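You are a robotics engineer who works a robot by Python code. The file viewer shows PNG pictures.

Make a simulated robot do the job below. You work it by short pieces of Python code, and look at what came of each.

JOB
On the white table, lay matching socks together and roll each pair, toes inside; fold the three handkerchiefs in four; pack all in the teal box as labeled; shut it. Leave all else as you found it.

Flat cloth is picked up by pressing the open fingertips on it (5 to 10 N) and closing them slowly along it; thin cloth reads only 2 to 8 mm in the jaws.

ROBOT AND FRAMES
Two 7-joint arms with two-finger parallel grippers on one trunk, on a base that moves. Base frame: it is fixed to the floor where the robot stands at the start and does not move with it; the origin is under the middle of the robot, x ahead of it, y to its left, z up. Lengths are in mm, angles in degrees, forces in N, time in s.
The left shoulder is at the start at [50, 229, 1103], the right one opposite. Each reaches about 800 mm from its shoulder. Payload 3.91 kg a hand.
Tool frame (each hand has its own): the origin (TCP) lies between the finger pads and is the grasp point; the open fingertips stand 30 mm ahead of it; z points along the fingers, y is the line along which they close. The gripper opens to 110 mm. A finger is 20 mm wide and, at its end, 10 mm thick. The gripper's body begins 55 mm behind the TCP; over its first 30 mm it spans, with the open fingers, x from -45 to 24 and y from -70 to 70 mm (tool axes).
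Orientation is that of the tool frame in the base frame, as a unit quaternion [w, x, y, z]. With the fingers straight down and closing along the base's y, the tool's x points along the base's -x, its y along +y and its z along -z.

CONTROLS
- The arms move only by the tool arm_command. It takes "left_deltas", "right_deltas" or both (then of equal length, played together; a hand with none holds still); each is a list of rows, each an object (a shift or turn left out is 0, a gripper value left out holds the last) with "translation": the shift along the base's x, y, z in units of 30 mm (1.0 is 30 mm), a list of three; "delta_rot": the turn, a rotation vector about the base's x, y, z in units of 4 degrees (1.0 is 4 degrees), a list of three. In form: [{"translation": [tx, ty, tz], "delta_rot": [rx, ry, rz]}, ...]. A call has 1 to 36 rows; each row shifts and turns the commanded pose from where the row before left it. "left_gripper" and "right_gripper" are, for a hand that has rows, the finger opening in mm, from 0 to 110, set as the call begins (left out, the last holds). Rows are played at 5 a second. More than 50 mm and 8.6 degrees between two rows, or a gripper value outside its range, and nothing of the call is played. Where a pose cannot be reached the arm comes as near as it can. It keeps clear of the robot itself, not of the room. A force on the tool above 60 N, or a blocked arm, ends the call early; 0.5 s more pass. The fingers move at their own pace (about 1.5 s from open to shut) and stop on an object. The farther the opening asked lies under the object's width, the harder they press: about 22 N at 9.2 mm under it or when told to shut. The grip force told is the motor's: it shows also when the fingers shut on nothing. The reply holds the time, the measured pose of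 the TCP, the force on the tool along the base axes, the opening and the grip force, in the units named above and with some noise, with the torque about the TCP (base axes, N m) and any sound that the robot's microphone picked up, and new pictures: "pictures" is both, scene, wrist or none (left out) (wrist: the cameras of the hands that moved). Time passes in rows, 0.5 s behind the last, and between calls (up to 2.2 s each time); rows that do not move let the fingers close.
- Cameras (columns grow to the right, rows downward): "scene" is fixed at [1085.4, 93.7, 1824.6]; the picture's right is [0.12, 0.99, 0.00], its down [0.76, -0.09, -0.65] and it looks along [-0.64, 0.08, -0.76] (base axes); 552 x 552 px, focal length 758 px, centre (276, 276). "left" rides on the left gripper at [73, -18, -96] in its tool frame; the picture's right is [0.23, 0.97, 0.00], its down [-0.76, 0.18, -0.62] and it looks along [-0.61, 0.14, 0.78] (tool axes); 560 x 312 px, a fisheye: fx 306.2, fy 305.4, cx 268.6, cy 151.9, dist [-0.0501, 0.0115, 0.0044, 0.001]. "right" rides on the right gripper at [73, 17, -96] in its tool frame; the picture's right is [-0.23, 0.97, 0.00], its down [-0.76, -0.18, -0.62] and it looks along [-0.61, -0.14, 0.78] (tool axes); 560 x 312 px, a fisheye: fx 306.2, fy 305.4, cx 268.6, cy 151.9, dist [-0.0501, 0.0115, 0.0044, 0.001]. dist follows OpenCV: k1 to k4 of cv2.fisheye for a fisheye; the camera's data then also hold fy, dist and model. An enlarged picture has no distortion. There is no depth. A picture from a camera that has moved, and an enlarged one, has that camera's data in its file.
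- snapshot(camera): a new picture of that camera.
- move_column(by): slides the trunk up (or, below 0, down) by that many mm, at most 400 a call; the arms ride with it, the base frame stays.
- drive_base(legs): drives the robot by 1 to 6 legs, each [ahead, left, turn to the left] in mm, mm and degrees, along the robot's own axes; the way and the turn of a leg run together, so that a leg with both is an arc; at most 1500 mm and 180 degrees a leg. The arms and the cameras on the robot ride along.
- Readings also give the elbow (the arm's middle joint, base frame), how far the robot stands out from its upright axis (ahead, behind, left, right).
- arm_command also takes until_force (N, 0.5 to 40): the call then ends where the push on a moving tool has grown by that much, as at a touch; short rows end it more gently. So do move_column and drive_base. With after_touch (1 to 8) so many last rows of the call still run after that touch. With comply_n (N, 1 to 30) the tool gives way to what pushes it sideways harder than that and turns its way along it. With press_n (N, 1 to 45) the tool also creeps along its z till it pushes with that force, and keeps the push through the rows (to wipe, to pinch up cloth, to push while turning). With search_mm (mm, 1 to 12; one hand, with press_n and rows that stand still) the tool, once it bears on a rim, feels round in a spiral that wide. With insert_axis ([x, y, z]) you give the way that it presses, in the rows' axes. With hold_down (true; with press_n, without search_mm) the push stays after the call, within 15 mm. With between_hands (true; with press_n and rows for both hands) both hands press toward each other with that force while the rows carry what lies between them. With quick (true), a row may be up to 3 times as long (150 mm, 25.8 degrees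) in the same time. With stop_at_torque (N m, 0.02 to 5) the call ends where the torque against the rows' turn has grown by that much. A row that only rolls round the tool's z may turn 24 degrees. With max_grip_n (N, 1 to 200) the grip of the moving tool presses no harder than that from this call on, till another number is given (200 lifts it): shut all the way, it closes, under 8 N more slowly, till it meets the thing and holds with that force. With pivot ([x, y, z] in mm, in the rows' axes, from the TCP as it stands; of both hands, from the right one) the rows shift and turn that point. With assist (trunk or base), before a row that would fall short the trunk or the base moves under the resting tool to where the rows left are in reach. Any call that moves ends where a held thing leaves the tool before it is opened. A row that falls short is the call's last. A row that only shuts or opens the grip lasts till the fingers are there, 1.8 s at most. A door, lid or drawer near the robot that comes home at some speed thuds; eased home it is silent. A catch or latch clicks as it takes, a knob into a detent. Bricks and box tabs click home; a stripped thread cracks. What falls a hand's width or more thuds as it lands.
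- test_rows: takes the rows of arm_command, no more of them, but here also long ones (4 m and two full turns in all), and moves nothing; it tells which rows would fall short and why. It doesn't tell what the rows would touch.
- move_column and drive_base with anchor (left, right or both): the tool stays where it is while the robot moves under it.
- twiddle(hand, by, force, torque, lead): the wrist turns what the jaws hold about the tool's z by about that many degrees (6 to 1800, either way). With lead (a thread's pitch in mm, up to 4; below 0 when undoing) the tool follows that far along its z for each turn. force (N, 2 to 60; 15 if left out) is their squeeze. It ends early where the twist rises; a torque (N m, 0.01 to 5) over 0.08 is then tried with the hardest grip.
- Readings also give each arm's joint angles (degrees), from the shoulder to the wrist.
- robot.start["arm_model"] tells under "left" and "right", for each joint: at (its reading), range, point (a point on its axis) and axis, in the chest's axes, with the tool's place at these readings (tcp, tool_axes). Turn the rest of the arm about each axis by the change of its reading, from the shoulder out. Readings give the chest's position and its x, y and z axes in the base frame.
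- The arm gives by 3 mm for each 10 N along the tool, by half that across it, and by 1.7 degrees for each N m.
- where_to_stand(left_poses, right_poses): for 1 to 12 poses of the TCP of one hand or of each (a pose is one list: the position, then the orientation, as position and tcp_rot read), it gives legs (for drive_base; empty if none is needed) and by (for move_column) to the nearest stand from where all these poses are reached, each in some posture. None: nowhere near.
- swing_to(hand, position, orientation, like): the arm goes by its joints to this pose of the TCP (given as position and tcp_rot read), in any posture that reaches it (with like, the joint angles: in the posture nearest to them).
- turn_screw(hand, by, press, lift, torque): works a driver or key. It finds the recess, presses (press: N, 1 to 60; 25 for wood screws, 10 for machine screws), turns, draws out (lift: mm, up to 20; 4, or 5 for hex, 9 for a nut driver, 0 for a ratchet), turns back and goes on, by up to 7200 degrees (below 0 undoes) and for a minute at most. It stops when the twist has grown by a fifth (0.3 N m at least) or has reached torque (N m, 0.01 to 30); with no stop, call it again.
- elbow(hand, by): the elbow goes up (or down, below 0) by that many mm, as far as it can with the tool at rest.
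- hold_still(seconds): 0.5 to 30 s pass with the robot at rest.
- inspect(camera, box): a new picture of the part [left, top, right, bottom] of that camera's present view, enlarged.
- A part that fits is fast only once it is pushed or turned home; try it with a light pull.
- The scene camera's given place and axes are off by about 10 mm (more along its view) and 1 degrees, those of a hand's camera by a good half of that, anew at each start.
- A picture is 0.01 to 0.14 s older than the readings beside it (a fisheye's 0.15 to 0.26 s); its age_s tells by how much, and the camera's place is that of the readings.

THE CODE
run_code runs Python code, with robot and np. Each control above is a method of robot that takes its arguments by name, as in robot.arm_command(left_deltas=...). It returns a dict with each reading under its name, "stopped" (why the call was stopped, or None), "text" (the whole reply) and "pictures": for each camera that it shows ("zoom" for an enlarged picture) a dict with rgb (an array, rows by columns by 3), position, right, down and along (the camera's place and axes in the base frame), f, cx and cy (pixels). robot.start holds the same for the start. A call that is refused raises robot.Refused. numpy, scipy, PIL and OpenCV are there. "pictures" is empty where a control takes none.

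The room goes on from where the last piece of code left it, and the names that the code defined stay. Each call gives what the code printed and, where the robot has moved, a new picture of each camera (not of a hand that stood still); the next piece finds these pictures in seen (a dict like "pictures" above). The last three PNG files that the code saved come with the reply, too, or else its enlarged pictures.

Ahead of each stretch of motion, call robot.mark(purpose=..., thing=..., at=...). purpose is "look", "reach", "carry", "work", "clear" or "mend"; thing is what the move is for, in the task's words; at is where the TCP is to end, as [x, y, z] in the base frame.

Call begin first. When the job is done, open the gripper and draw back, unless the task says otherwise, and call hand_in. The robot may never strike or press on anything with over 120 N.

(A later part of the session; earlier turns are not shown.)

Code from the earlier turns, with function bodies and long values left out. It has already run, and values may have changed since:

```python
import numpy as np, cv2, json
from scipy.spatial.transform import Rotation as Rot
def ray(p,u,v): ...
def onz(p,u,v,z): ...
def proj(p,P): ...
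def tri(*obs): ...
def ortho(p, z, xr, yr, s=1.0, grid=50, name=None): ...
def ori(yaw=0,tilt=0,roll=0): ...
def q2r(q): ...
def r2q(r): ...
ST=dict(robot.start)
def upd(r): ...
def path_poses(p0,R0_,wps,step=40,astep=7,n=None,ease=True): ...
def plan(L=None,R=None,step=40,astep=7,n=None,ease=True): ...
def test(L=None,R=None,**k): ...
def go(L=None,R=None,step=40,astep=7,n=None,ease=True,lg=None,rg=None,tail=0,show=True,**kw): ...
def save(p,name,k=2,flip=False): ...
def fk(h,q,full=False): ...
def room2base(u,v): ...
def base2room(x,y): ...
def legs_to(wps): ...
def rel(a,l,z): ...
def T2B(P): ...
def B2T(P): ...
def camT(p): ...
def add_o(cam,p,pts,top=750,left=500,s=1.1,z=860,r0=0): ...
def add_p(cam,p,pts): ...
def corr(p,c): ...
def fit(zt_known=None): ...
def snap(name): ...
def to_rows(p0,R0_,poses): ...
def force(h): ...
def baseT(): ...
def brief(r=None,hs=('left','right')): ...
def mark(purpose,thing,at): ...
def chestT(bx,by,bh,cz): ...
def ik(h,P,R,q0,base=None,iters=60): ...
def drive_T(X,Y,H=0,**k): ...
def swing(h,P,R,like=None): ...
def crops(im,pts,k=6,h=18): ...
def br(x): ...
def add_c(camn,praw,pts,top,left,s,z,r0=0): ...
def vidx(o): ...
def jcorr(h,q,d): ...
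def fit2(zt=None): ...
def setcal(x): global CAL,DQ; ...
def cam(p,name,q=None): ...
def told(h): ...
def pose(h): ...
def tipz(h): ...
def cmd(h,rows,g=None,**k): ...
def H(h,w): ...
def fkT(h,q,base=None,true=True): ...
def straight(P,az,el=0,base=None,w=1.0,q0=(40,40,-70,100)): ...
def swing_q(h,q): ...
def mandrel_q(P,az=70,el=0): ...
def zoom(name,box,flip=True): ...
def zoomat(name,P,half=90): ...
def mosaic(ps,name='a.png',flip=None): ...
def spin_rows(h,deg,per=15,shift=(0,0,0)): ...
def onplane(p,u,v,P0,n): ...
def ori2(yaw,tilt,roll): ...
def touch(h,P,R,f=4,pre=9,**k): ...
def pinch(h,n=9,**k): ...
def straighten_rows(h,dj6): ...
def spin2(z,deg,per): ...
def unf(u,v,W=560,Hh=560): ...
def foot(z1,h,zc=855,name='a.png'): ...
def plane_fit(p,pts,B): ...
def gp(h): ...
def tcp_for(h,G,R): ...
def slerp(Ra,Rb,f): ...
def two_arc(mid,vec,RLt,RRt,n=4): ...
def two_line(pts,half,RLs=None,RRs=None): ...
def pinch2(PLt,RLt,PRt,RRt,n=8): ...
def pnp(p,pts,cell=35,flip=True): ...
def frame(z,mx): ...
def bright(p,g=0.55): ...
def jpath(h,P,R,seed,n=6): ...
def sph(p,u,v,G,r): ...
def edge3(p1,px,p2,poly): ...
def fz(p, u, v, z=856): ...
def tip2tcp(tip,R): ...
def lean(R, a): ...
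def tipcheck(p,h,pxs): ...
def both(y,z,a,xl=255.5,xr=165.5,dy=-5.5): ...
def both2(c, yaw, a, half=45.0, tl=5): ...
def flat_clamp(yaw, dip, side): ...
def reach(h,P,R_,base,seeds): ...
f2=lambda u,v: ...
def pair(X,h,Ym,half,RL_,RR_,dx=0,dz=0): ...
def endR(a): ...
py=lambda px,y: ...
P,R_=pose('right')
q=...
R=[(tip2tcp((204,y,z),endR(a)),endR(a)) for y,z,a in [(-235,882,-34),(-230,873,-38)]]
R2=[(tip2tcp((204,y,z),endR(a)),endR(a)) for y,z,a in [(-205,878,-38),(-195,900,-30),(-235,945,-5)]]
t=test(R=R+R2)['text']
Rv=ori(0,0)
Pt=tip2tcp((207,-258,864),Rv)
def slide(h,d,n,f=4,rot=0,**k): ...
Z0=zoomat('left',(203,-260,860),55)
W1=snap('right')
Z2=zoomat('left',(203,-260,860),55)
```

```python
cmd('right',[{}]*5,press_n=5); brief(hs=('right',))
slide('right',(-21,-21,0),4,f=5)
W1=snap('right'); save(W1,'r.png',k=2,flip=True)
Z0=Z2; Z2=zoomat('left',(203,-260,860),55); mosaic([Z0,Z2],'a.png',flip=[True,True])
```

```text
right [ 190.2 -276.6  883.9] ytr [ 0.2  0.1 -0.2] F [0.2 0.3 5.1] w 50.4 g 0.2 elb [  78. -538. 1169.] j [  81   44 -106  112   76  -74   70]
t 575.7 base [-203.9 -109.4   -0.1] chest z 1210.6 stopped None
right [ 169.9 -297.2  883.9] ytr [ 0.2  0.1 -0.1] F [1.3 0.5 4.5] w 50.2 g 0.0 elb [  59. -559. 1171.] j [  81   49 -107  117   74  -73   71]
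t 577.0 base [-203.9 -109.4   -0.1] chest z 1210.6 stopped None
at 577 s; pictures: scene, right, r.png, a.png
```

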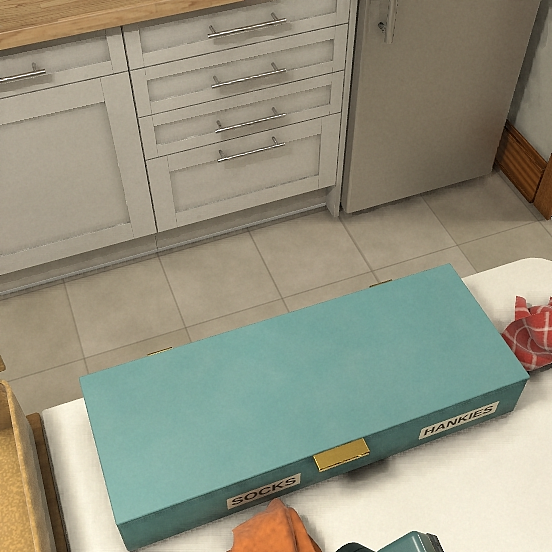

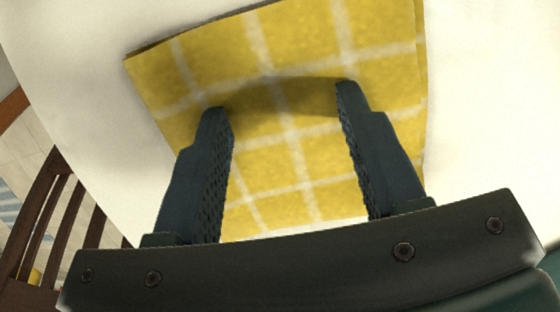

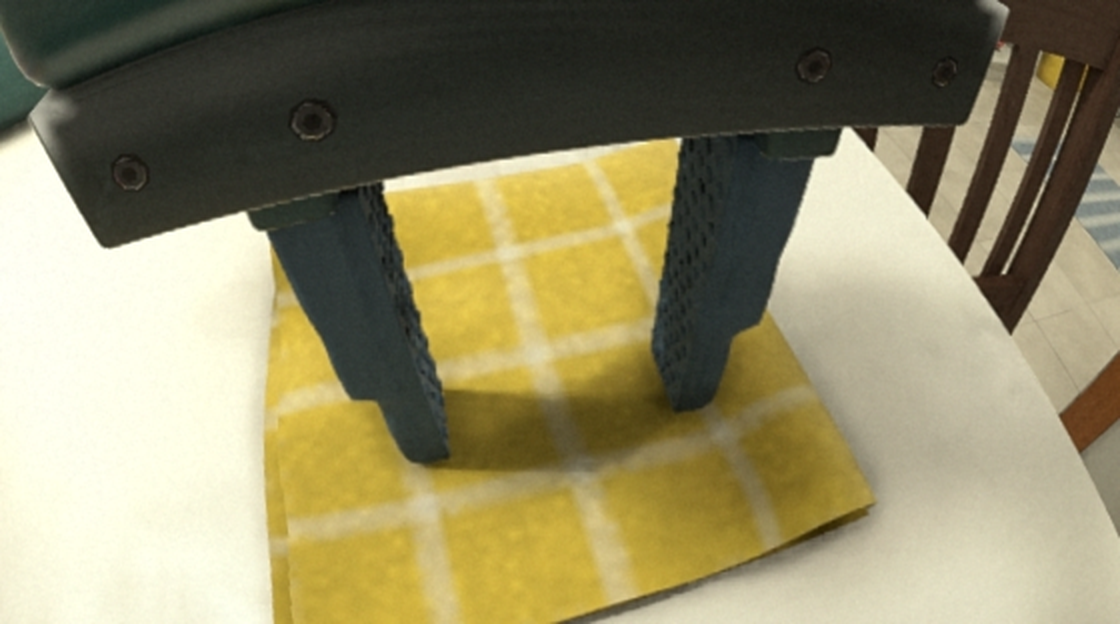

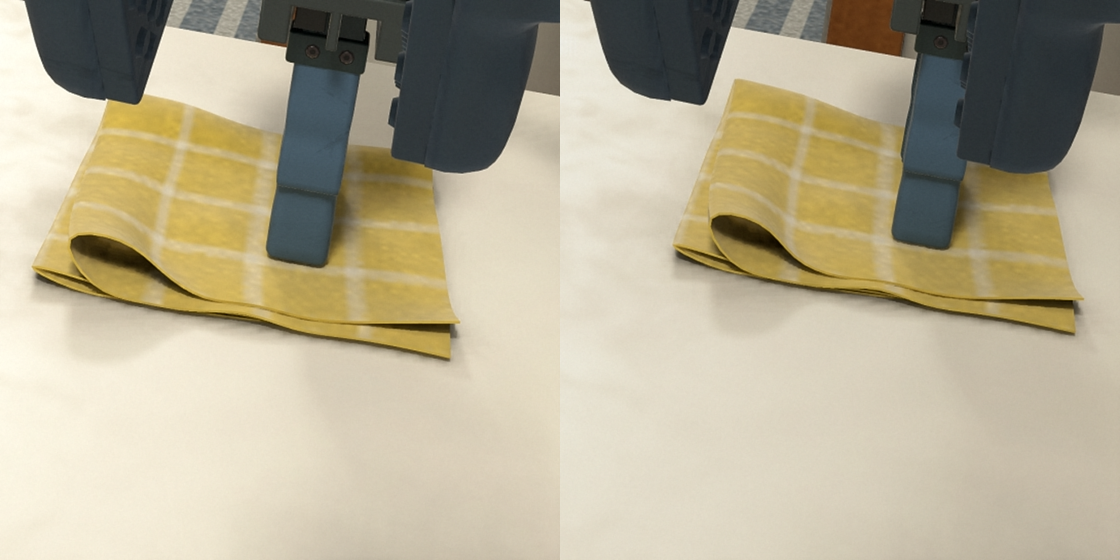

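```python
slide('right',(-103,-104,0),12,f=5)
P=pose('right')[0]
mark('clear','yellow handkerchief',P+[0,0,60])
go(R=[(P+[0,0,25],Rv),(P+[-5,0,70],Rv)],step=20,show=False)
W1=snap('right'); save(W1,'r.png',k=2,flip=True)
```

```text
right [  67.4 -403.3  883.7] ytr [ 0.1  0.2 -0.2] F [0.8 1.1 4.8] w 50.4 g 0.1 elb [ -81. -638. 1188.] j [  78   79 -111  136   64  -70   61]
t 579.9 base [-203.9 -109.4   -0.1] chest z 1210.6 stopped None
at 581 s; pictures: scene, right, r.png
```

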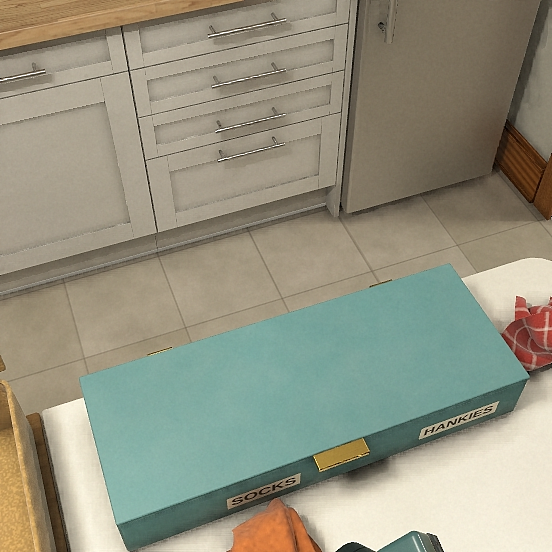

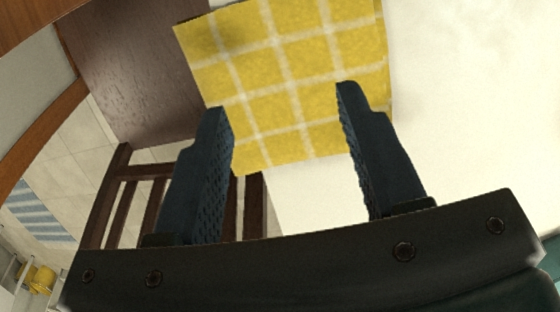

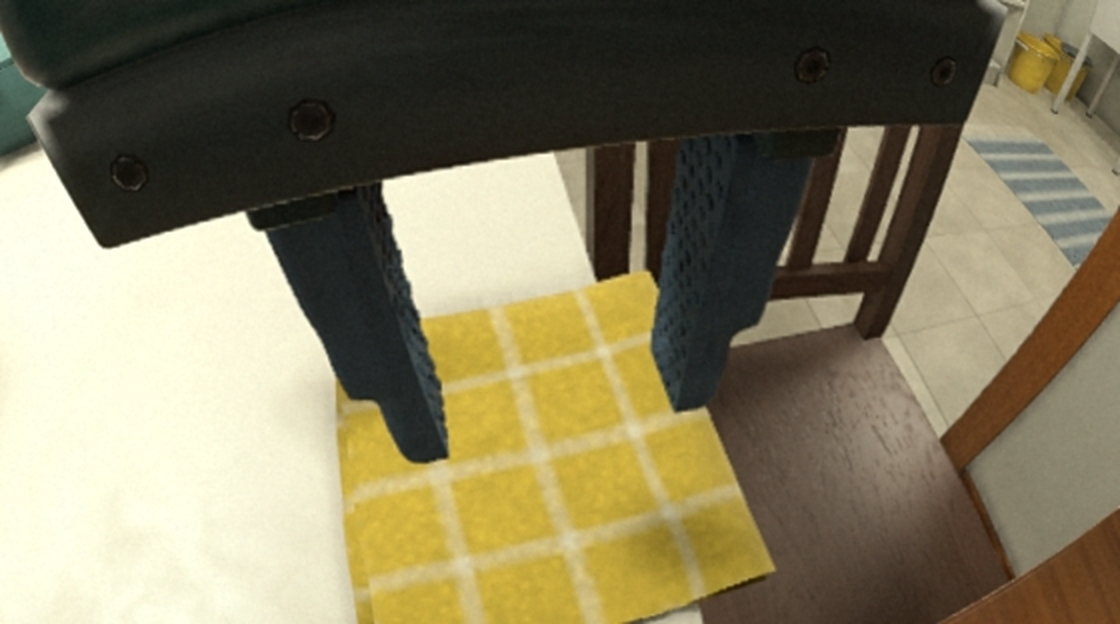

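```python
for px in [(646,271),(774,570),(597,281),(700,611),(553,155)]: print(px,np.round(fz(W1,*px,856),1))
R=[((200,-400,1020),ori(25,5)),((360,-390,1035),ori(50,15))]
print(test(R=R)['text'])
mark('reach','red handkerchief',(410,-390,1035))
go(R=R,rg=44,step=35,astep=8)
drive_T(-155,-112,0); brief()
W1=snap('right'); save(W1,'r.png',k=2,flip=True)
Z1=zoomat('right',(540,-320,885),75); S=zoomat('scene',(540,-300,885),45)
mosaic([Z1,S],'a.png',flip=[True,False])
```

```text
(646, 271) [ 158.9 -463.7  856. ]
(774, 570) [  19.9 -467.6  856. ]
(597, 281) [ 157.6 -441.2  856. ]
(700, 611) [  14.  -439.1  856. ]
(553, 155) [ 252.6 -441.   856. ]
10 rows: every row is in reach
every row is in reach
right [ 359.8 -392.3 1036.2] ytr [49.5 15.  -0.8] F [ 0.8 -0.5 -0.1] w 44.3 g 0.1 elb [  58. -563. 1217.] j [ 92  50 -91  81  95 -77 -19]
t 584.3 base [-203.9 -109.4   -0.1] chest z 1211.5 stopped None
left [ 230.    60.3 1072.7] ytr [-94.6  38.    0.7] F [ 0.4  0.4 -0.1] w 23.7 g 0.1 elb [  38.  356. 1089.] j [ 48  52 -35 114 -79  90 138]
right [ 392.3 -392.8 1036.1] ytr [49.5 14.9 -0.9] F [ 0.6 -0.4  0.2] w 44.3 g 0.1 elb [  91. -564. 1217.] j [ 92  50 -91  81  95 -77 -19]
t 587.3 base [-172.  -107.7   -0.1] chest z 1211.2 stopped stopped in leg 1: the robot was blocked (the scanner: something stands in the base's way); the commanded pose is now the measured one
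at 587 s; pictures: scene, right, left, r.png, a.png
```

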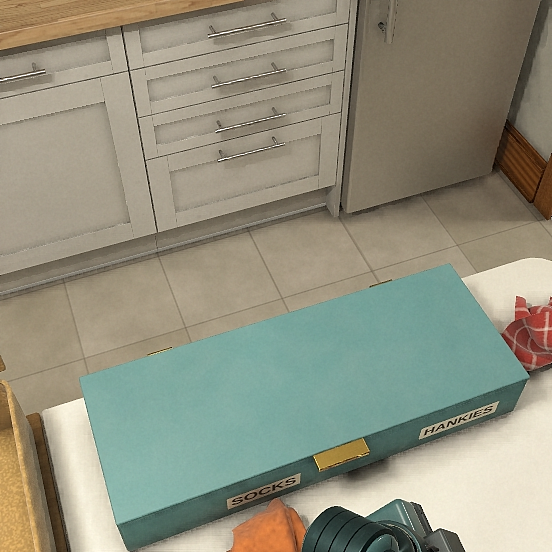

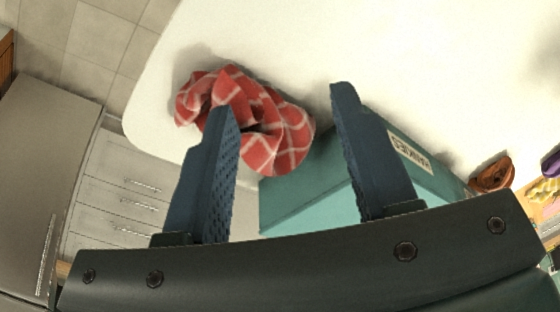

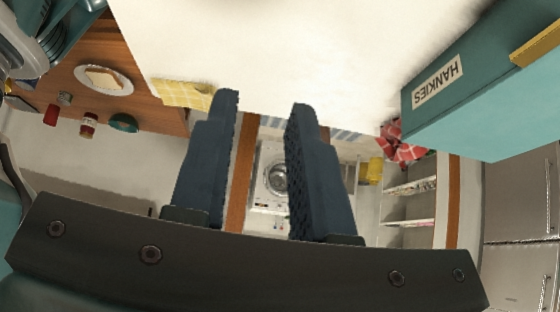

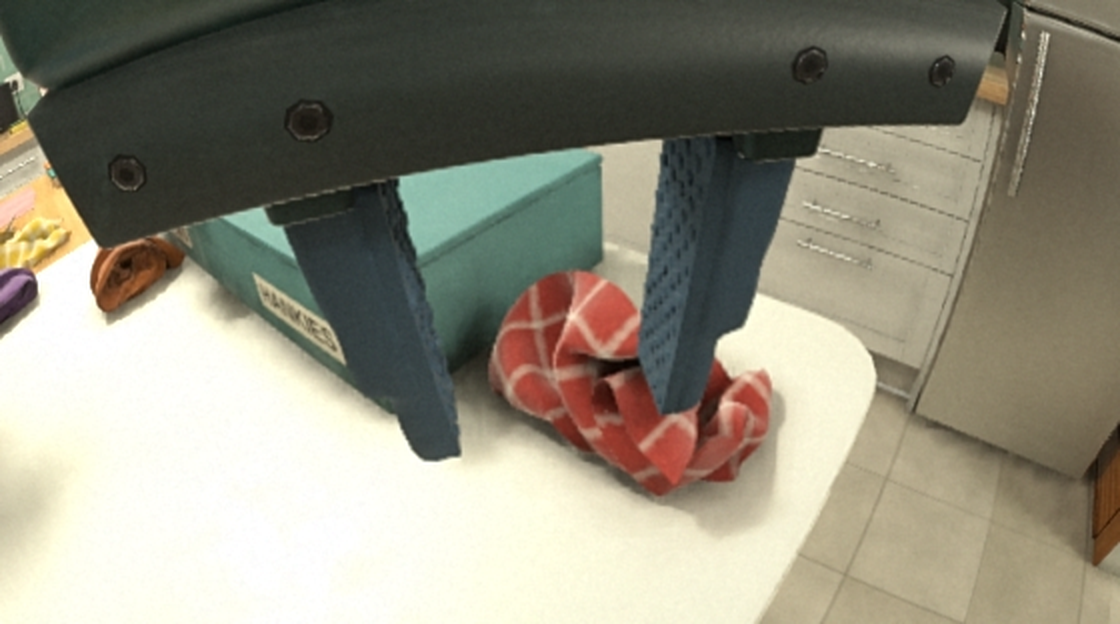

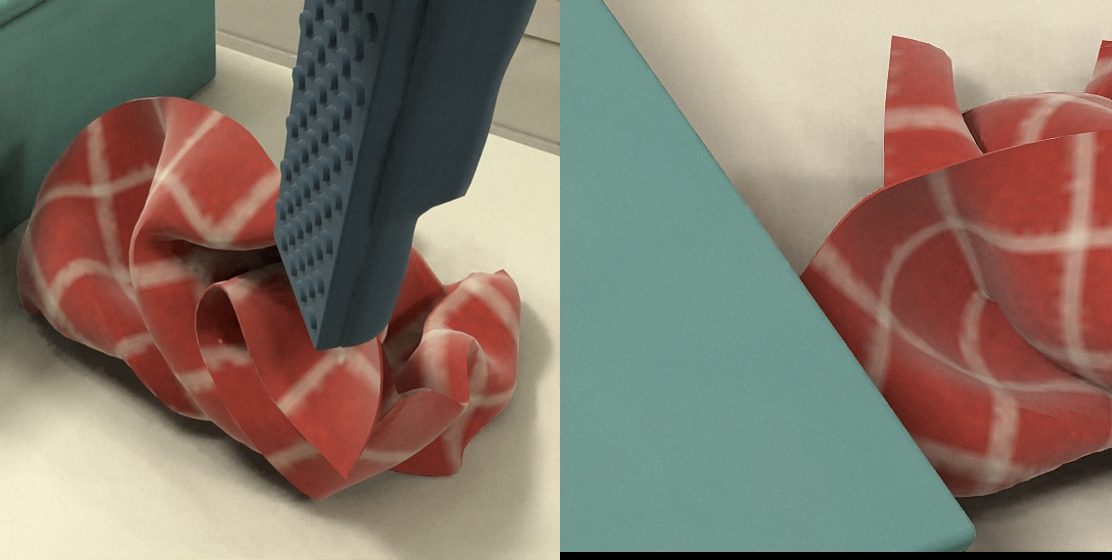

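```python
Z2=zoomat('left',(520,-335,885),32)
mosaic([Z1,Z2],'a.png',flip=[True,True])
for z in (870,885,900,915): print(z,np.round(onz(Z1,*unf(347,478),z)),np.round(559-np.array(proj(Z2,onz(Z1,*unf(347,478),z)))))
```

```text
870 [ 493. -376.  870.] [464. 284.]
885 [ 482. -381.  885.] [509. 237.]
900 [ 471. -386.  900.] [554. 191.]
915 [ 460. -391.  915.] [599. 144.]
at 587 s; pictures: a.png
```

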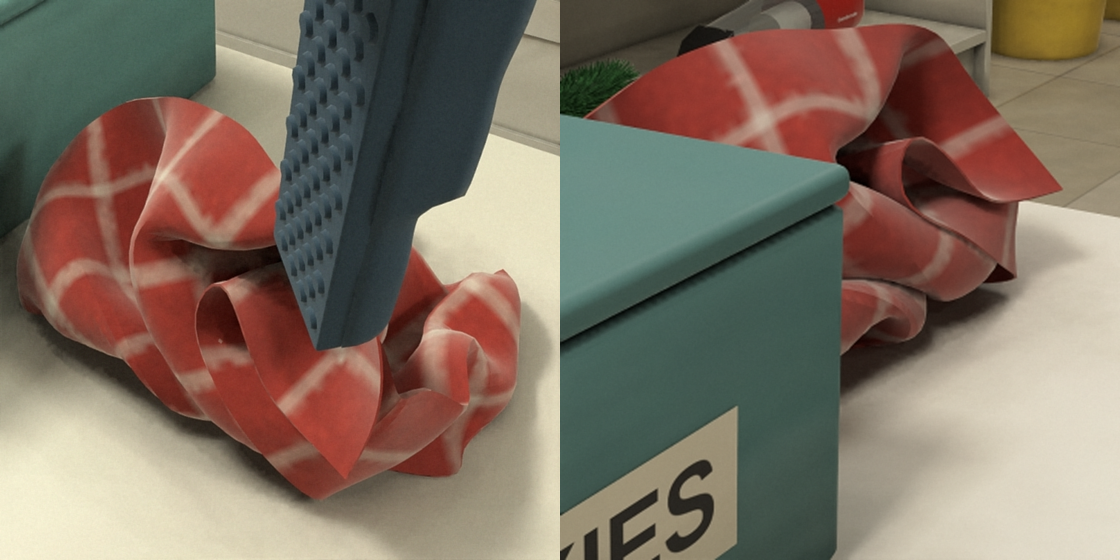

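```python
off=np.array([7,48])
lo=[tuple(np.array(p)+off) for p in [(502,189),(470,198),(440,203),(420,197),(400,180),(385,158),(365,140)]]
up=[tuple(np.array(p)+off) for p in [(502,189),(470,146),(440,105),(410,68),(385,40),(365,27)]]
for px in [(320,455),(290,424),(262,385),(240,330)]: print('a',px,edge3(Z1,px,Z2,lo))
for px in [(362,448),(377,412),(383,370),(381,345)]: print('b',px,edge3(Z1,px,Z2,up))
```

```text
a (320, 455) (0.0, array([ 484., -372.,  886.]), array([489., 243.]))
a (290, 424) (0.1, array([ 487., -361.,  887.]), array([458., 249.]))
a (262, 385) (0.0, array([ 491., -349.,  892.]), array([425., 243.]))
a (240, 330) (0.0, array([ 495., -339.,  904.]), array([394., 209.]))
b (362, 448) (0.2, array([ 488., -382.,  891.]), array([492., 214.]))
b (377, 412) (0.1, array([ 494., -382.,  899.]), array([471., 185.]))
b (383, 370) (0.1, array([ 501., -380.,  908.]), array([449., 155.]))
b (381, 345) (0.0, array([ 503., -377.,  913.]), array([436., 139.]))
at 587 s; pictures: none, as the robot has not moved
```

```python
print('under',tri((Z1,*unf(318,499)),(Z2,*unf(455+7,281+48))))
C=np.array([482,-381,885.])
az,dip=48,28
zz=np.array([np.cos(np.radians(az))*np.cos(np.radians(dip)),np.sin(np.radians(az))*np.cos(np.radians(dip)),-np.sin(np.radians(dip))])
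lat=np.array([-0.33,0.77,-0.40]); lat-=(lat@zz)*zz; lat/=np.linalg.norm(lat)
Rc=frame(zz,-lat); yy=Rc.apply([0,1,0]); up_=yy*np.sign(yy[2]); print(zz,lat,up_)
w=34
tipC=C+12*zz+(w/2-5)*up_
Pc=tipC-30*zz; Ppre=Pc-45*zz
def corners(P,R_,w):
    pts={'tip':[(x,y,30) for x in (-10,10) for y in (-w/2-10,w/2+10)],'body':[(x,y,-55) for x in (-45,24) for y in (-70,70)],'cam':[(x,y,z) for x in (50,98) for y in (-10,45) for z in (-75,-125)]}
    for k,v in pts.items():
        Q=P+R_.apply(np.array(v,float)); print(k,'lowest',np.round(Q[np.argmin(Q[:,2])]),'X',np.round([Q[:,0].min(),Q[:,0].max()]),'Y',np.round([Q[:,1].min(),Q[:,1].max()]))
corners(Pc,Rc,w); corners(Ppre,Rc,w)
q=np.array(ST['right_joint angles'],float); P0,R0=pose('right')
for f in (0.5,1): 
    q,e,el=ik('right',P0+(Ppre-P0)*f,slerp(R0,Rc,f),q); print(np.round(q),round(e,2),np.round(el))
q,e,el=ik('right',Pc,Rc,q); print(np.round(q),round(e,2),np.round(el))
print(test(R=[(Ppre,Rc),(Pc,Rc)])['text'])
```

```text
under (array([ 489.4, -369.6,  858.9]), [0.1, 0.1])
[ 0.6  0.7 -0.5] [-0.8  0.6 -0.2] [0.1 0.5 0.9]
tip lowest [ 479. -375.  864.] X [479. 502.] Y [-386. -348.]
body lowest [ 412. -444.  864.] X [412. 485.] Y [-483. -374.]
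cam lowest [ 349. -386.  910.] X [320. 394.] Y [-446. -358.]
tip lowest [ 453. -404.  886.] X [453. 475.] Y [-416. -378.]
body lowest [ 386. -474.  886.] X [386. 459.] Y [-513. -404.]
cam lowest [ 323. -415.  931.] X [293. 368.] Y [-475. -388.]
[ 76.  54. -83.  71. 115. -57.  -8.] 0.01 [  70. -576. 1166.]
[ 56.  53. -71.  64. 141. -37.  -4.] 0.05 [  49. -573. 1104.]
[ 57.  45. -72.  56. 140. -37.  -6.] 0.09 [  77. -541. 1089.]
17 rows: every row is in reach
every row is in reach
at 587 s; pictures: scene
```

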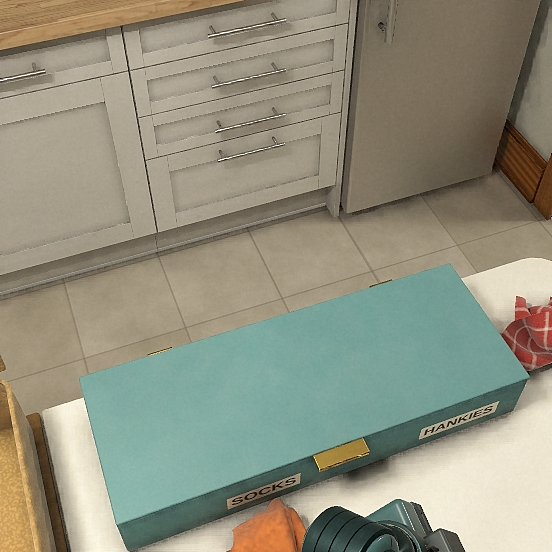

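```python
def recam(p,h,P,R_):
    P0,R0=pose(h); d=dict(p); M=R_*R0.inv()
    d['position']=P+M.apply(np.array(p['position'])-P0)
    for k in ('right','down','along'): d[k]=M.apply(np.array(p[k]))
    return d
Wn=snap('right')
A=recam(Wn,'right',np.array([220.7,-322.3,1050.5]),ori(0,-0.2,1.4)); B=recam(Wn,'right',np.array([326.2,-449.3,990.6]),ori(89.9,0,-0.1))
print(tri((A,*f2(793,185)),(B,*f2(818,570))))
print(tri((A,*f2(795,160)),(B,*f2(900,536))))
```

```text
(array([ 390.3, -499. ,  923.9]), [0.6, 0.6])
(array([ 407.1, -503.1,  935.8]), [4.8, 4.8])
at 587 s; pictures: none, as the robot has not moved
```

```python
az,dip=34,30
zz=np.array([np.cos(np.radians(az))*np.cos(np.radians(dip)),np.sin(np.radians(az))*np.cos(np.radians(dip)),-np.sin(np.radians(dip))])
lat=np.array([-0.5,0.8,-0.22]); lat-=(lat@zz)*zz; lat/=np.linalg.norm(lat)
Rc=frame(zz,lat); yy=Rc.apply([0,1,0]); up_=yy*np.sign(yy[2]); print(zz,lat,up_)
w=34
tipC=C+11*zz+(w/2-5)*up_+3*lat
Pc=tipC-30*zz; Ppre=Pc-38*zz
corners(Pc,Rc,w); corners(Ppre,Rc,w)
q=np.array(ST['right_joint angles'],float); P0,R0=pose('right')
mid=((400,-405,1000),slerp(R0,Rc,0.8))
for a,Ra in (((395,-400,1025),slerp(R0,Rc,0.4)),mid,(Ppre,Rc),(Pc,Rc)): 
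    q,e,el=ik('right',np.array(a,float),Ra,q); print(np.round(q),round(e,2),np.round(el))
print(test(R=[mid,(Ppre,Rc),(Pc,Rc)])['text'])
```

```text
[ 0.7  0.5 -0.5] [-0.6  0.8 -0.2] [0.3 0.4 0.9]
tip lowest [ 477. -372.  865.] X [477. 506.] Y [-387. -349.]
body lowest [ 381. -405.  865.] X [381. 467.] Y [-458. -345.]
cam lowest [ 434. -476.  911.] X [398. 481.] Y [-537. -453.]
tip lowest [ 450. -391.  884.] X [450. 479.] Y [-406. -368.]
body lowest [ 354. -423.  884.] X [354. 440.] Y [-476. -364.]
cam lowest [ 407. -495.  930.] X [371. 453.] Y [-556. -471.]
[ 88.  61. -92.  97.  79. -55. -41.] 0.01 [  47. -597. 1205.]
[ 81.  68. -95. 100.  74. -26. -76.] 0.01 [  12. -616. 1187.]
[  60.   57.  -81.   79.  117.  -15. -145.] 0.1 [  39. -586. 1120.]
[  58.   49.  -78.   70.  118.  -16. -149.] 0.09 [  64. -560. 1101.]
18 rows: every row is in reach
every row is in reach
at 587 s; pictures: scene
```

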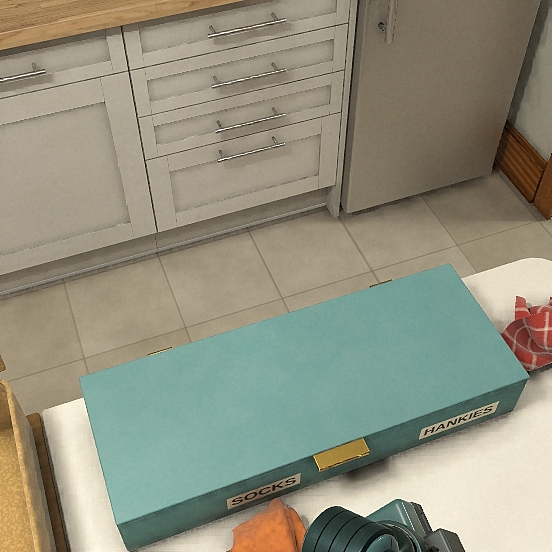

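```python
Rc=frame(zz,-lat)
Pc=tipC-30*zz; Ppre=Pc-34*zz
corners(Pc,Rc,w); corners(Ppre,Rc,w)
mid=((405,-392,985),slerp(R0,Rc,0.85))
corners(np.array(mid[0],float),mid[1],w)
q=np.array(ST['right_joint angles'],float)
for a,Ra in (mid,(Ppre,Rc),(Pc,Rc)): 
    q,e,el=ik('right',np.array(a,float),Ra,q); print(np.round(q),round(e,2),np.round(el))
print(test(R=[mid,(Ppre,Rc),(Pc,Rc)])['text'])
```

```text
tip lowest [ 477. -372.  865.] X [477. 506.] Y [-387. -349.]
body lowest [ 394. -421.  868.] X [394. 480.] Y [-474. -361.]
cam lowest [ 352. -348.  918.] X [316. 399.] Y [-409. -325.]
tip lowest [ 453. -389.  882.] X [453. 482.] Y [-404. -366.]
body lowest [ 370. -437.  885.] X [370. 456.] Y [-490. -378.]
cam lowest [ 328. -365.  935.] X [292. 374.] Y [-426. -342.]
tip lowest [ 411. -387.  944.] X [411. 436.] Y [-399. -354.]
body lowest [ 339. -450.  956.] X [339. 418.] Y [-490. -364.]
cam lowest [ 282. -381.  993.] X [251. 329.] Y [-435. -347.]
[ 72.  65. -87.  92. 107. -25.  39.] 0.09 [  19. -609. 1165.]
[ 60.  56. -81.  78. 117. -15.  34.] 0.02 [  42. -584. 1119.]
[ 59.  49. -79.  70. 119. -16.  31.] 0.07 [  64. -560. 1102.]
19 rows: every row is in reach
every row is in reach
at 587 s; pictures: scene
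```

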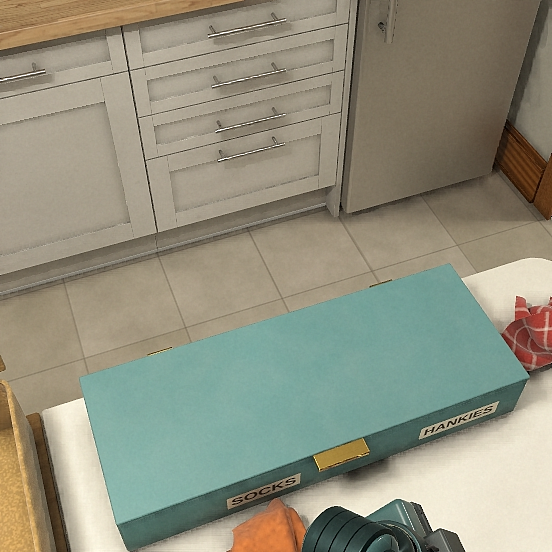

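```python
def gap_post(P,R_):
    pts=[(x,y,z) for x in np.linspace(-45,24,4) for y in np.linspace(-70,70,8) for z in (-55,-70,-85)]+[(48*np.cos(a),48*np.sin(a),z) for a in np.linspace(0,6.28,12) for z in np.arange(-85,-260,-15)]
    Q=P+R_.apply(np.array(pts,float))
    d=np.maximum(0,np.maximum(np.array([378,-860,0])-Q,Q-np.array([432,-497,928])))
    return round(float(np.linalg.norm(d,axis=1).min()),1)
az,dip=24,30
zz=np.array([np.cos(np.radians(az))*np.cos(np.radians(dip)),np.sin(np.radians(az))*np.cos(np.radians(dip)),-np.sin(np.radians(dip))])
lat=np.array([-0.36,0.88,-0.15]); lat-=(lat@zz)*zz; lat/=np.linalg.norm(lat)
Rc=frame(zz,-lat); yy=Rc.apply([0,1,0]); up_=yy*np.sign(yy[2]); print(zz,lat,up_)
tipC=C+10*zz+(w/2-5)*up_+6*lat
Pc=tipC-30*zz; Ppre=Pc-32*zz+np.array([0,0,4])
mid=((410,-385,980),slerp(R0,Rc,0.85))
corners(Pc,Rc,w); print(gap_post(Pc,Rc),gap_post(Ppre,Rc),gap_post(np.array(mid[0],float),mid[1]))
t=test(R=[mid,(Ppre,Rc),(Pc,Rc)])['text']; print(t)
```

```text
[ 0.8  0.4 -0.5] [-0.5  0.9 -0.1] [0.4 0.3 0.9]
tip lowest [ 477. -368.  865.] X [477. 508.] Y [-386. -351.]
body lowest [ 385. -399.  870.] X [385. 474.] Y [-460. -355.]
cam lowest [ 360. -322.  923.] X [320. 404.] Y [-382. -305.]
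26.5 18.2 43.4
21 rows: every row is in reach
every row is in reach
at 587 s; pictures: scene
```

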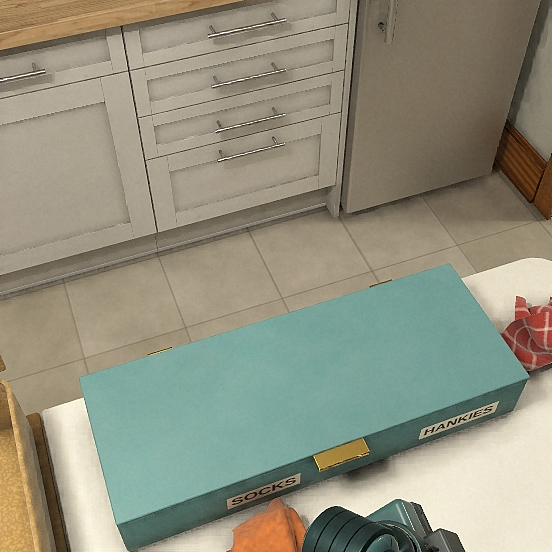

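```python
mark('reach','red handkerchief',Ppre)
go(R=[mid],rg=w,step=25,astep=7,show=False)
go(R=[(Ppre,Rc)],step=12,astep=4,tail=2)
Z0=Z1
Z1=zoomat('right',C+[5,5,5],65); Z2=zoomat('left',(490,-370,890),32)
mosaic([Z1,Z2],'a.png',flip=[True,True])
```

```text
right [ 442.  -389.6  924.3] ytr [-61.7   5.7  59.8] F [ 1.8 -0.6 -1.2] w 34.2 g 0.0 elb [  38. -585. 1116.] j [ 58  56 -80  86  53 -14 106]
t 593.2 base [-172.  -107.7   -0.1] chest z 1212.0 stopped None
at 593 s; pictures: scene, right, a.png
```

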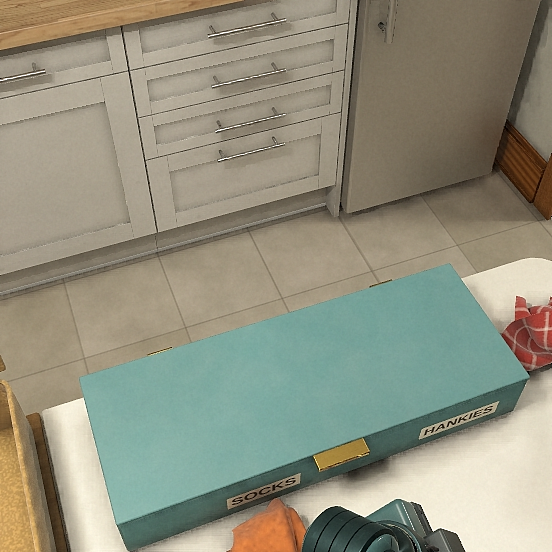

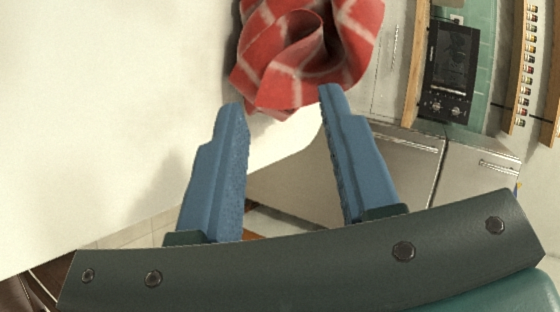

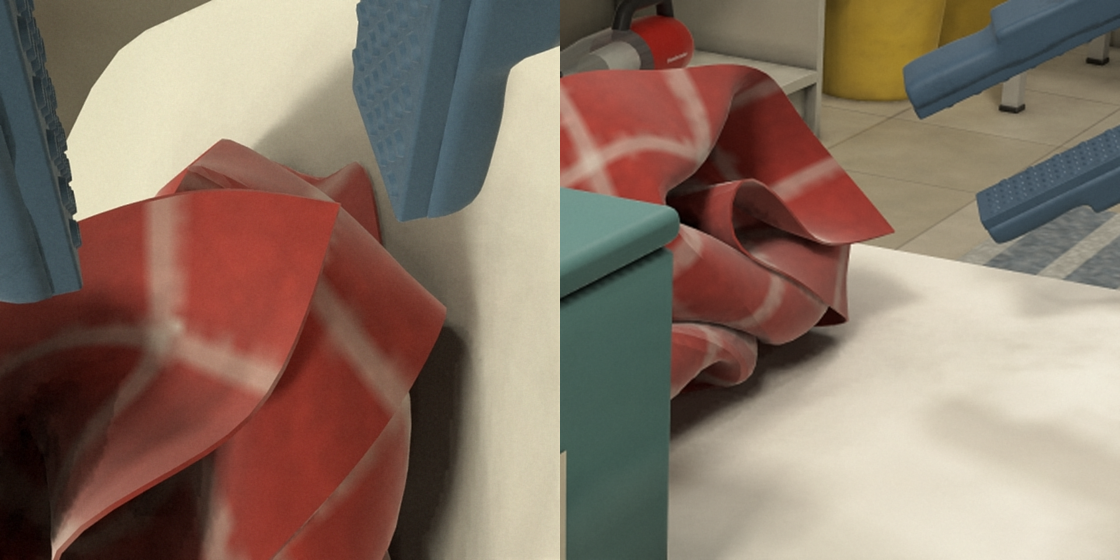

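```python
P,R_=pose('right')
for n,a,b in (('corner',(347,478),(339,204)),('under',(318,499),(446,311))):
    Q,e=tri((Z0,*unf(*a)),(Z1,*unf(*b))); print(n,np.round(Q,1),e,np.round(R_.inv().apply(Q-P),1))
pa=[(339,204),(322,270),(290,360),(262,408),(200,455),(100,520)]
for px in [(320,455),(290,424),(262,385)]:
    e,Q,q=edge3(Z0,px,Z1,pa); print('a',e,Q,np.round(R_.inv().apply(Q-P),1))
pb=[(339,204),(280,194),(220,189),(160,196),(78,220)]
for px in [(362,448),(377,412),(383,370)]:
    e,Q,q=edge3(Z0,px,Z1,pb); print('b',e,Q,np.round(R_.inv().apply(Q-P),1))
pu=[(446,311),(380,245),(340,207)]
for px in [(345,485),(385,470)]:
    e,Q,q=edge3(Z0,px,Z1,pu); print('u',e,Q,np.round(R_.inv().apply(Q-P),1))
print('planned',np.round(R_.inv().apply(Pc-P),1))
```

```text
corner [ 479.7 -382.8  886.4] [1.2, 1.2] [ -8.  -15.3  51.1]
under [ 486.8 -371.5  861.1] [1.4, 1.4] [  1.  -30.7  73.4]
a 0.1 [ 484. -372.  885.] [ -0.5 -11.4  59.1]
a 0.1 [ 487. -361.  887.] [ 7.5 -5.  64.5]
a 0.1 [ 489. -351.  895.] [14.5  5.8 65.7]
b 0.0 [ 484. -384.  897.] [-12.2  -4.9  48.7]
b 0.0 [ 492. -383.  902.] [-15.6   3.   52.8]
b 0.1 [ 499. -380.  910.] [-17.1  13.6  55.4]
u 0.4 [ 479. -383.  886.] [ -7.9 -16.   50.6]
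u 0.8 [ 497. -386.  874.] [-17.8 -20.1  69.7]
planned [-1.2 -3.  34.3]
at 593 s; pictures: none, as the robot has not moved
```

```python
Pa=P+R_.apply([-4,1.5,35])
padtip=Pa+R_.apply([0,-21,30])
hz=np.array([zz[0],zz[1],0]); hz/=np.linalg.norm(hz); ax=np.cross(hz,[0,0,1.])
R2=Rot.from_rotvec(np.radians(12)*ax)*R_; print(R2.apply([0,0,1]),padtip)
Pb=padtip+np.array([0,0,19])-3*hz-R2.apply([0,-21,30])
corners(Pa,R_,42); corners(Pb,R2,42); print(gap_post(Pa,R_),gap_post(Pb,R2))
t=test(R=[(Pa,R_),(Pb,R2)])['text']; print(t)
if 'every row' in t:
    mark('reach','red handkerchief',Pb)
    go(R=[(Pa,R_)],rg=42,step=9,show=False)
    Z3=zoomat('right',C+[5,5,5],65)
    go(R=[(Pb,R2)],step=6,astep=3,tail=1)
    Z1=zoomat('right',C+[5,5,15],65); Z2=zoomat('left',(490,-370,900),32)
    mosaic([Z3,Z1,Z2],'a.png',flip=[True,True,True])
```

```text
[ 0.9  0.4 -0.3] [ 487.1 -375.5  875.4]
tip lowest [ 478. -370.  866.] X [478. 513.] Y [-387. -350.]
body lowest [ 389. -401.  873.] X [389. 478.] Y [-461. -357.]
cam lowest [ 363. -325.  928.] X [324. 408.] Y [-385. -307.]
tip lowest [ 478. -370.  884.] X [478. 501.] Y [-388. -355.]
body lowest [ 389. -401.  872.] X [389. 452.] Y [-462. -368.]
cam lowest [ 352. -329.  926.] X [309. 386.] Y [-392. -316.]
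24.6 22.8
4 rows: every row is in reach
every row is in reach
right [ 461.7 -383.9  924.3] ytr [-63.    6.5  71.7] F [ 1.8 -0.7 -1.4] w 42.2 g 0.1 elb [  32. -568. 1072.] j [ 46  51 -65  80  47  -4 102]
t 596.7 base [-172.  -107.7   -0.1] chest z 1212.0 stopped None
at 597 s; pictures: scene, right, a.png
```

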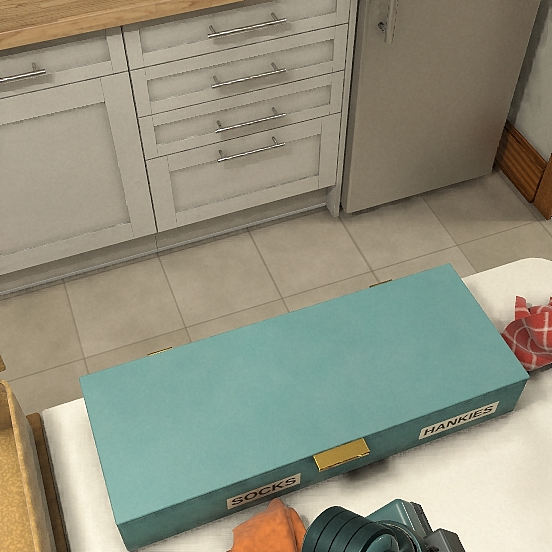

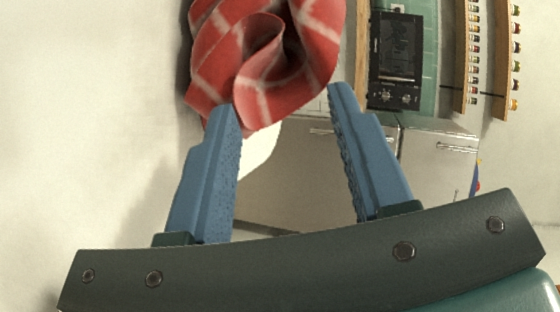

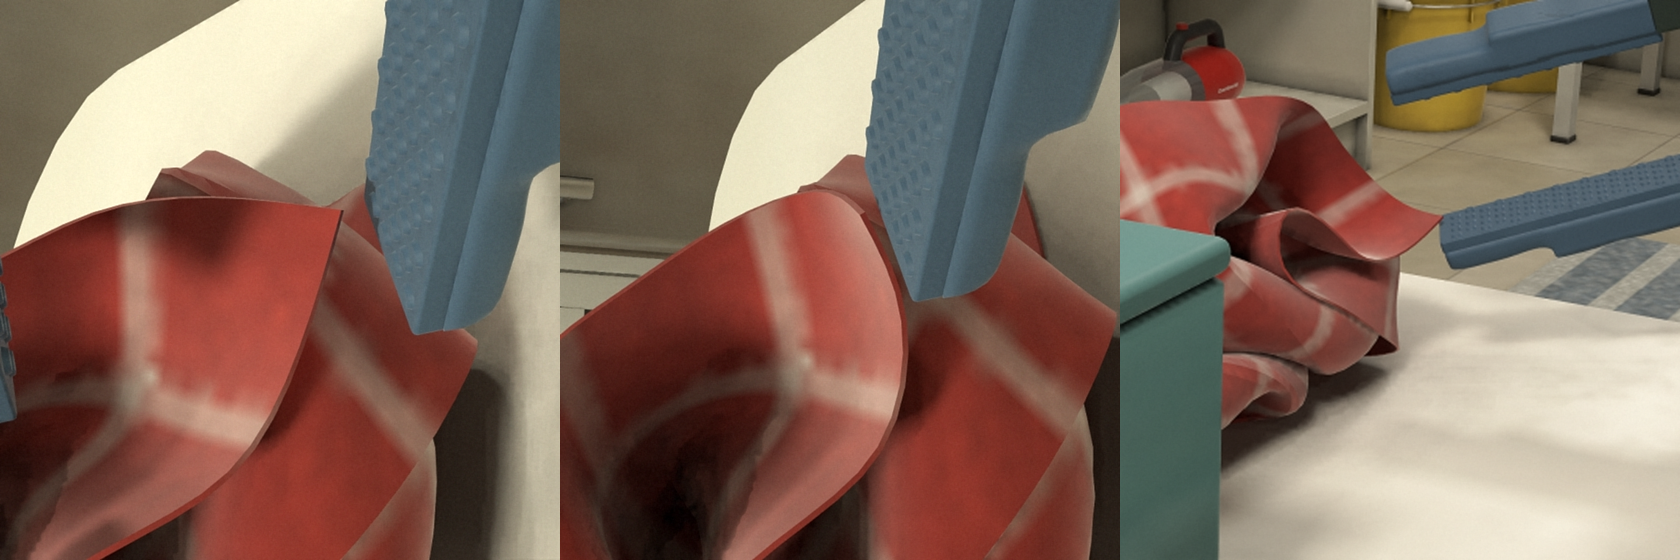

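```python
P,R_=pose('right')
side=-R_.apply([1,0,0])*4
Wp=[(P+np.array([0,0,-15])+1*hz+side,R_),(P+np.array([0,0,-15])+17*hz+side,R_),(P+np.array([0,0,-2])+17*hz+side,R_)]
corners(Wp[1][0],R_,42); print(gap_post(*Wp[0]))
mark('mend','red handkerchief',Wp[-1][0])
go(R=Wp[:2],step=6,tail=1,show=False)
Z3=zoomat('left',(490,-370,900),32)
go(R=Wp[2:],step=5,tail=1)
Z1=zoomat('right',C+[10,8,15],65); Z2=zoomat('left',(490,-370,900),32)
mosaic([Z3,Z1,Z2],'a.png',flip=[True,True,True])
```

```text
tip lowest [ 493. -367.  870.] X [493. 517.] Y [-385. -352.]
body lowest [ 405. -398.  858.] X [405. 468.] Y [-459. -365.]
cam lowest [ 368. -326.  913.] X [325. 402.] Y [-389. -313.]
19.5
right [ 478.8 -380.8  923.4] ytr [-63.1   6.4  71.6] F [ 2.  -0.7 -1.7] w 42.2 g 0.1 elb [  51. -559. 1080.] j [ 51  49 -72  75  50  -2 103]
t 599.8 base [-172.  -107.7   -0.1] chest z 1212.0 stopped None
at 600 s; pictures: scene, right, a.png
```

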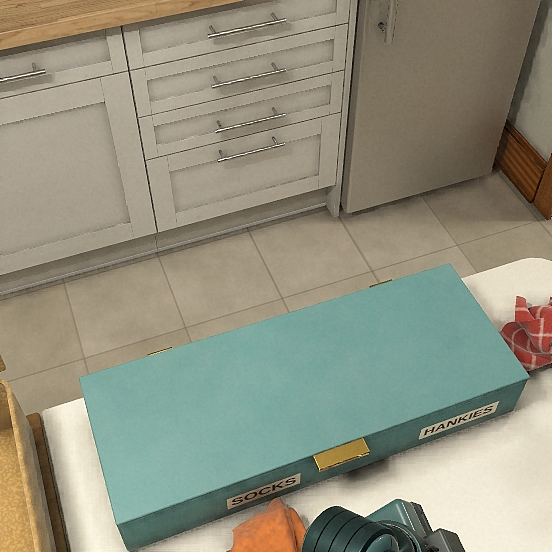

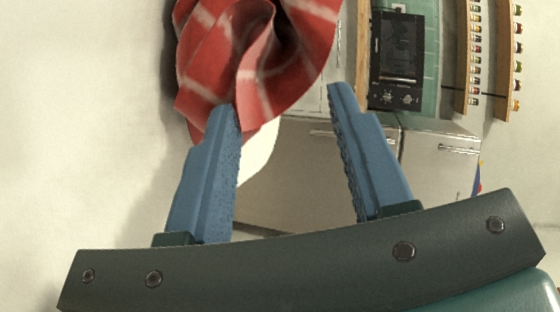

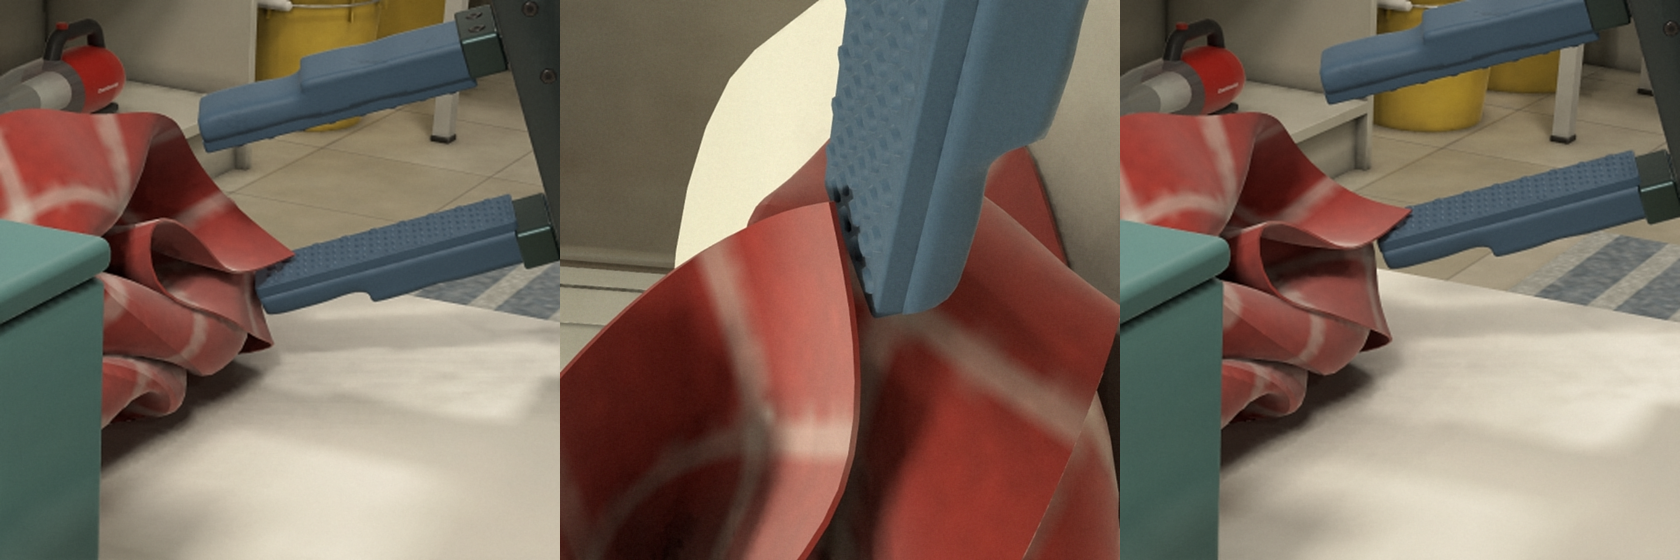

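```python
P,R_=pose('right')
side=-R_.apply([1,0,0])*3
Pn=P+np.array([0,0,9])+4*hz+side
Pn2=Pn+11*hz+np.array([0,0,2])
mark('mend','red handkerchief',Pn2)
go(R=[(Pn,R_),(Pn2,R_)],step=5,tail=1)
Z1=zoomat('right',C+[22,10,22],65); Z2=zoomat('left',(500,-365,905),32)
mosaic([Z1,Z2],'a.png',flip=[True,True])
```

```text
right [ 494.3 -376.8  935.2] ytr [-63.    6.4  71.7] F [ 2.1 -0.8 -1.5] w 42.2 g 0.0 elb [  66. -554. 1093.] j [ 57  48 -77  73  52  -1 104]
t 601.3 base [-172.  -107.7   -0.1] chest z 1212.0 stopped None
at 602 s; pictures: scene, right, a.png
```

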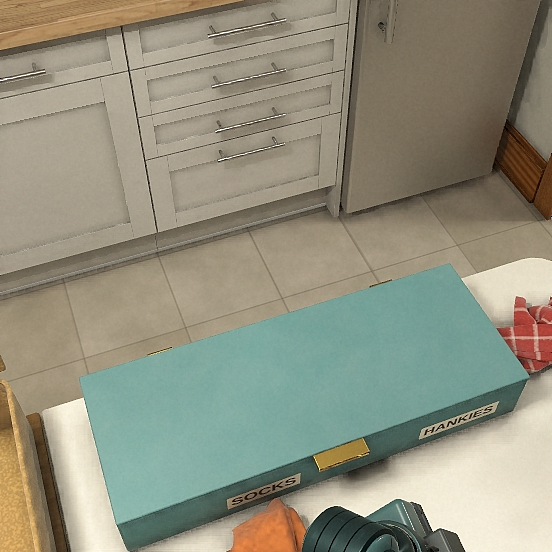

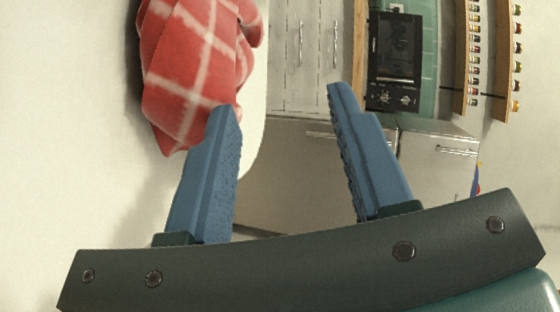

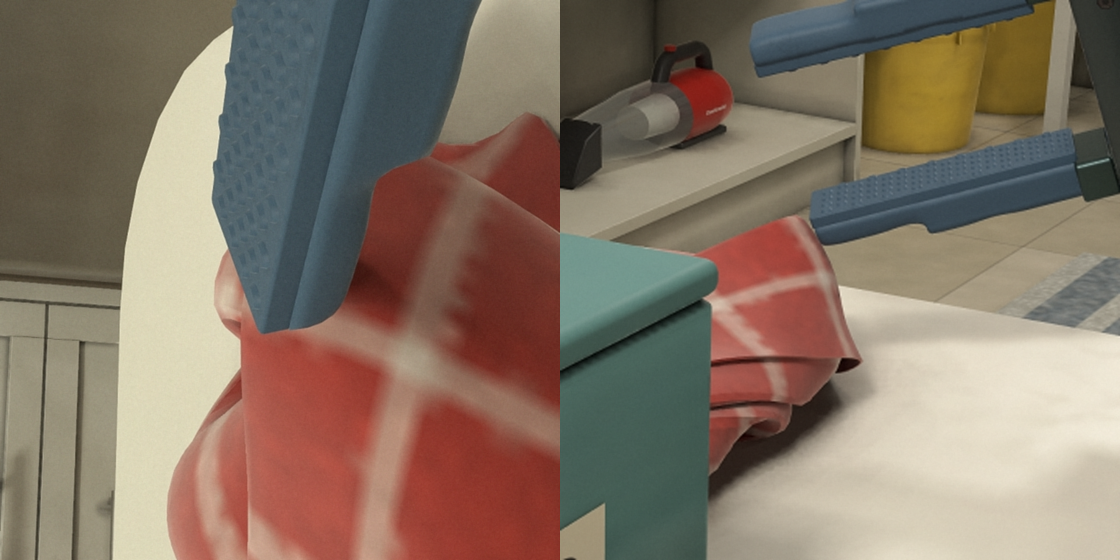

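```python
W1=snap('right'); save(W1,'r.png',k=2,flip=True)
Z1=zoomat('right',(520,-345,880),120); Z2=zoomat('left',(510,-365,875),28); S=zoomat('scene',(560,-300,875),45)
mosaic([Z1,Z2,S],'a.png',flip=[True,True,False])
```

```text
at 602 s; pictures: r.png, a.png
```

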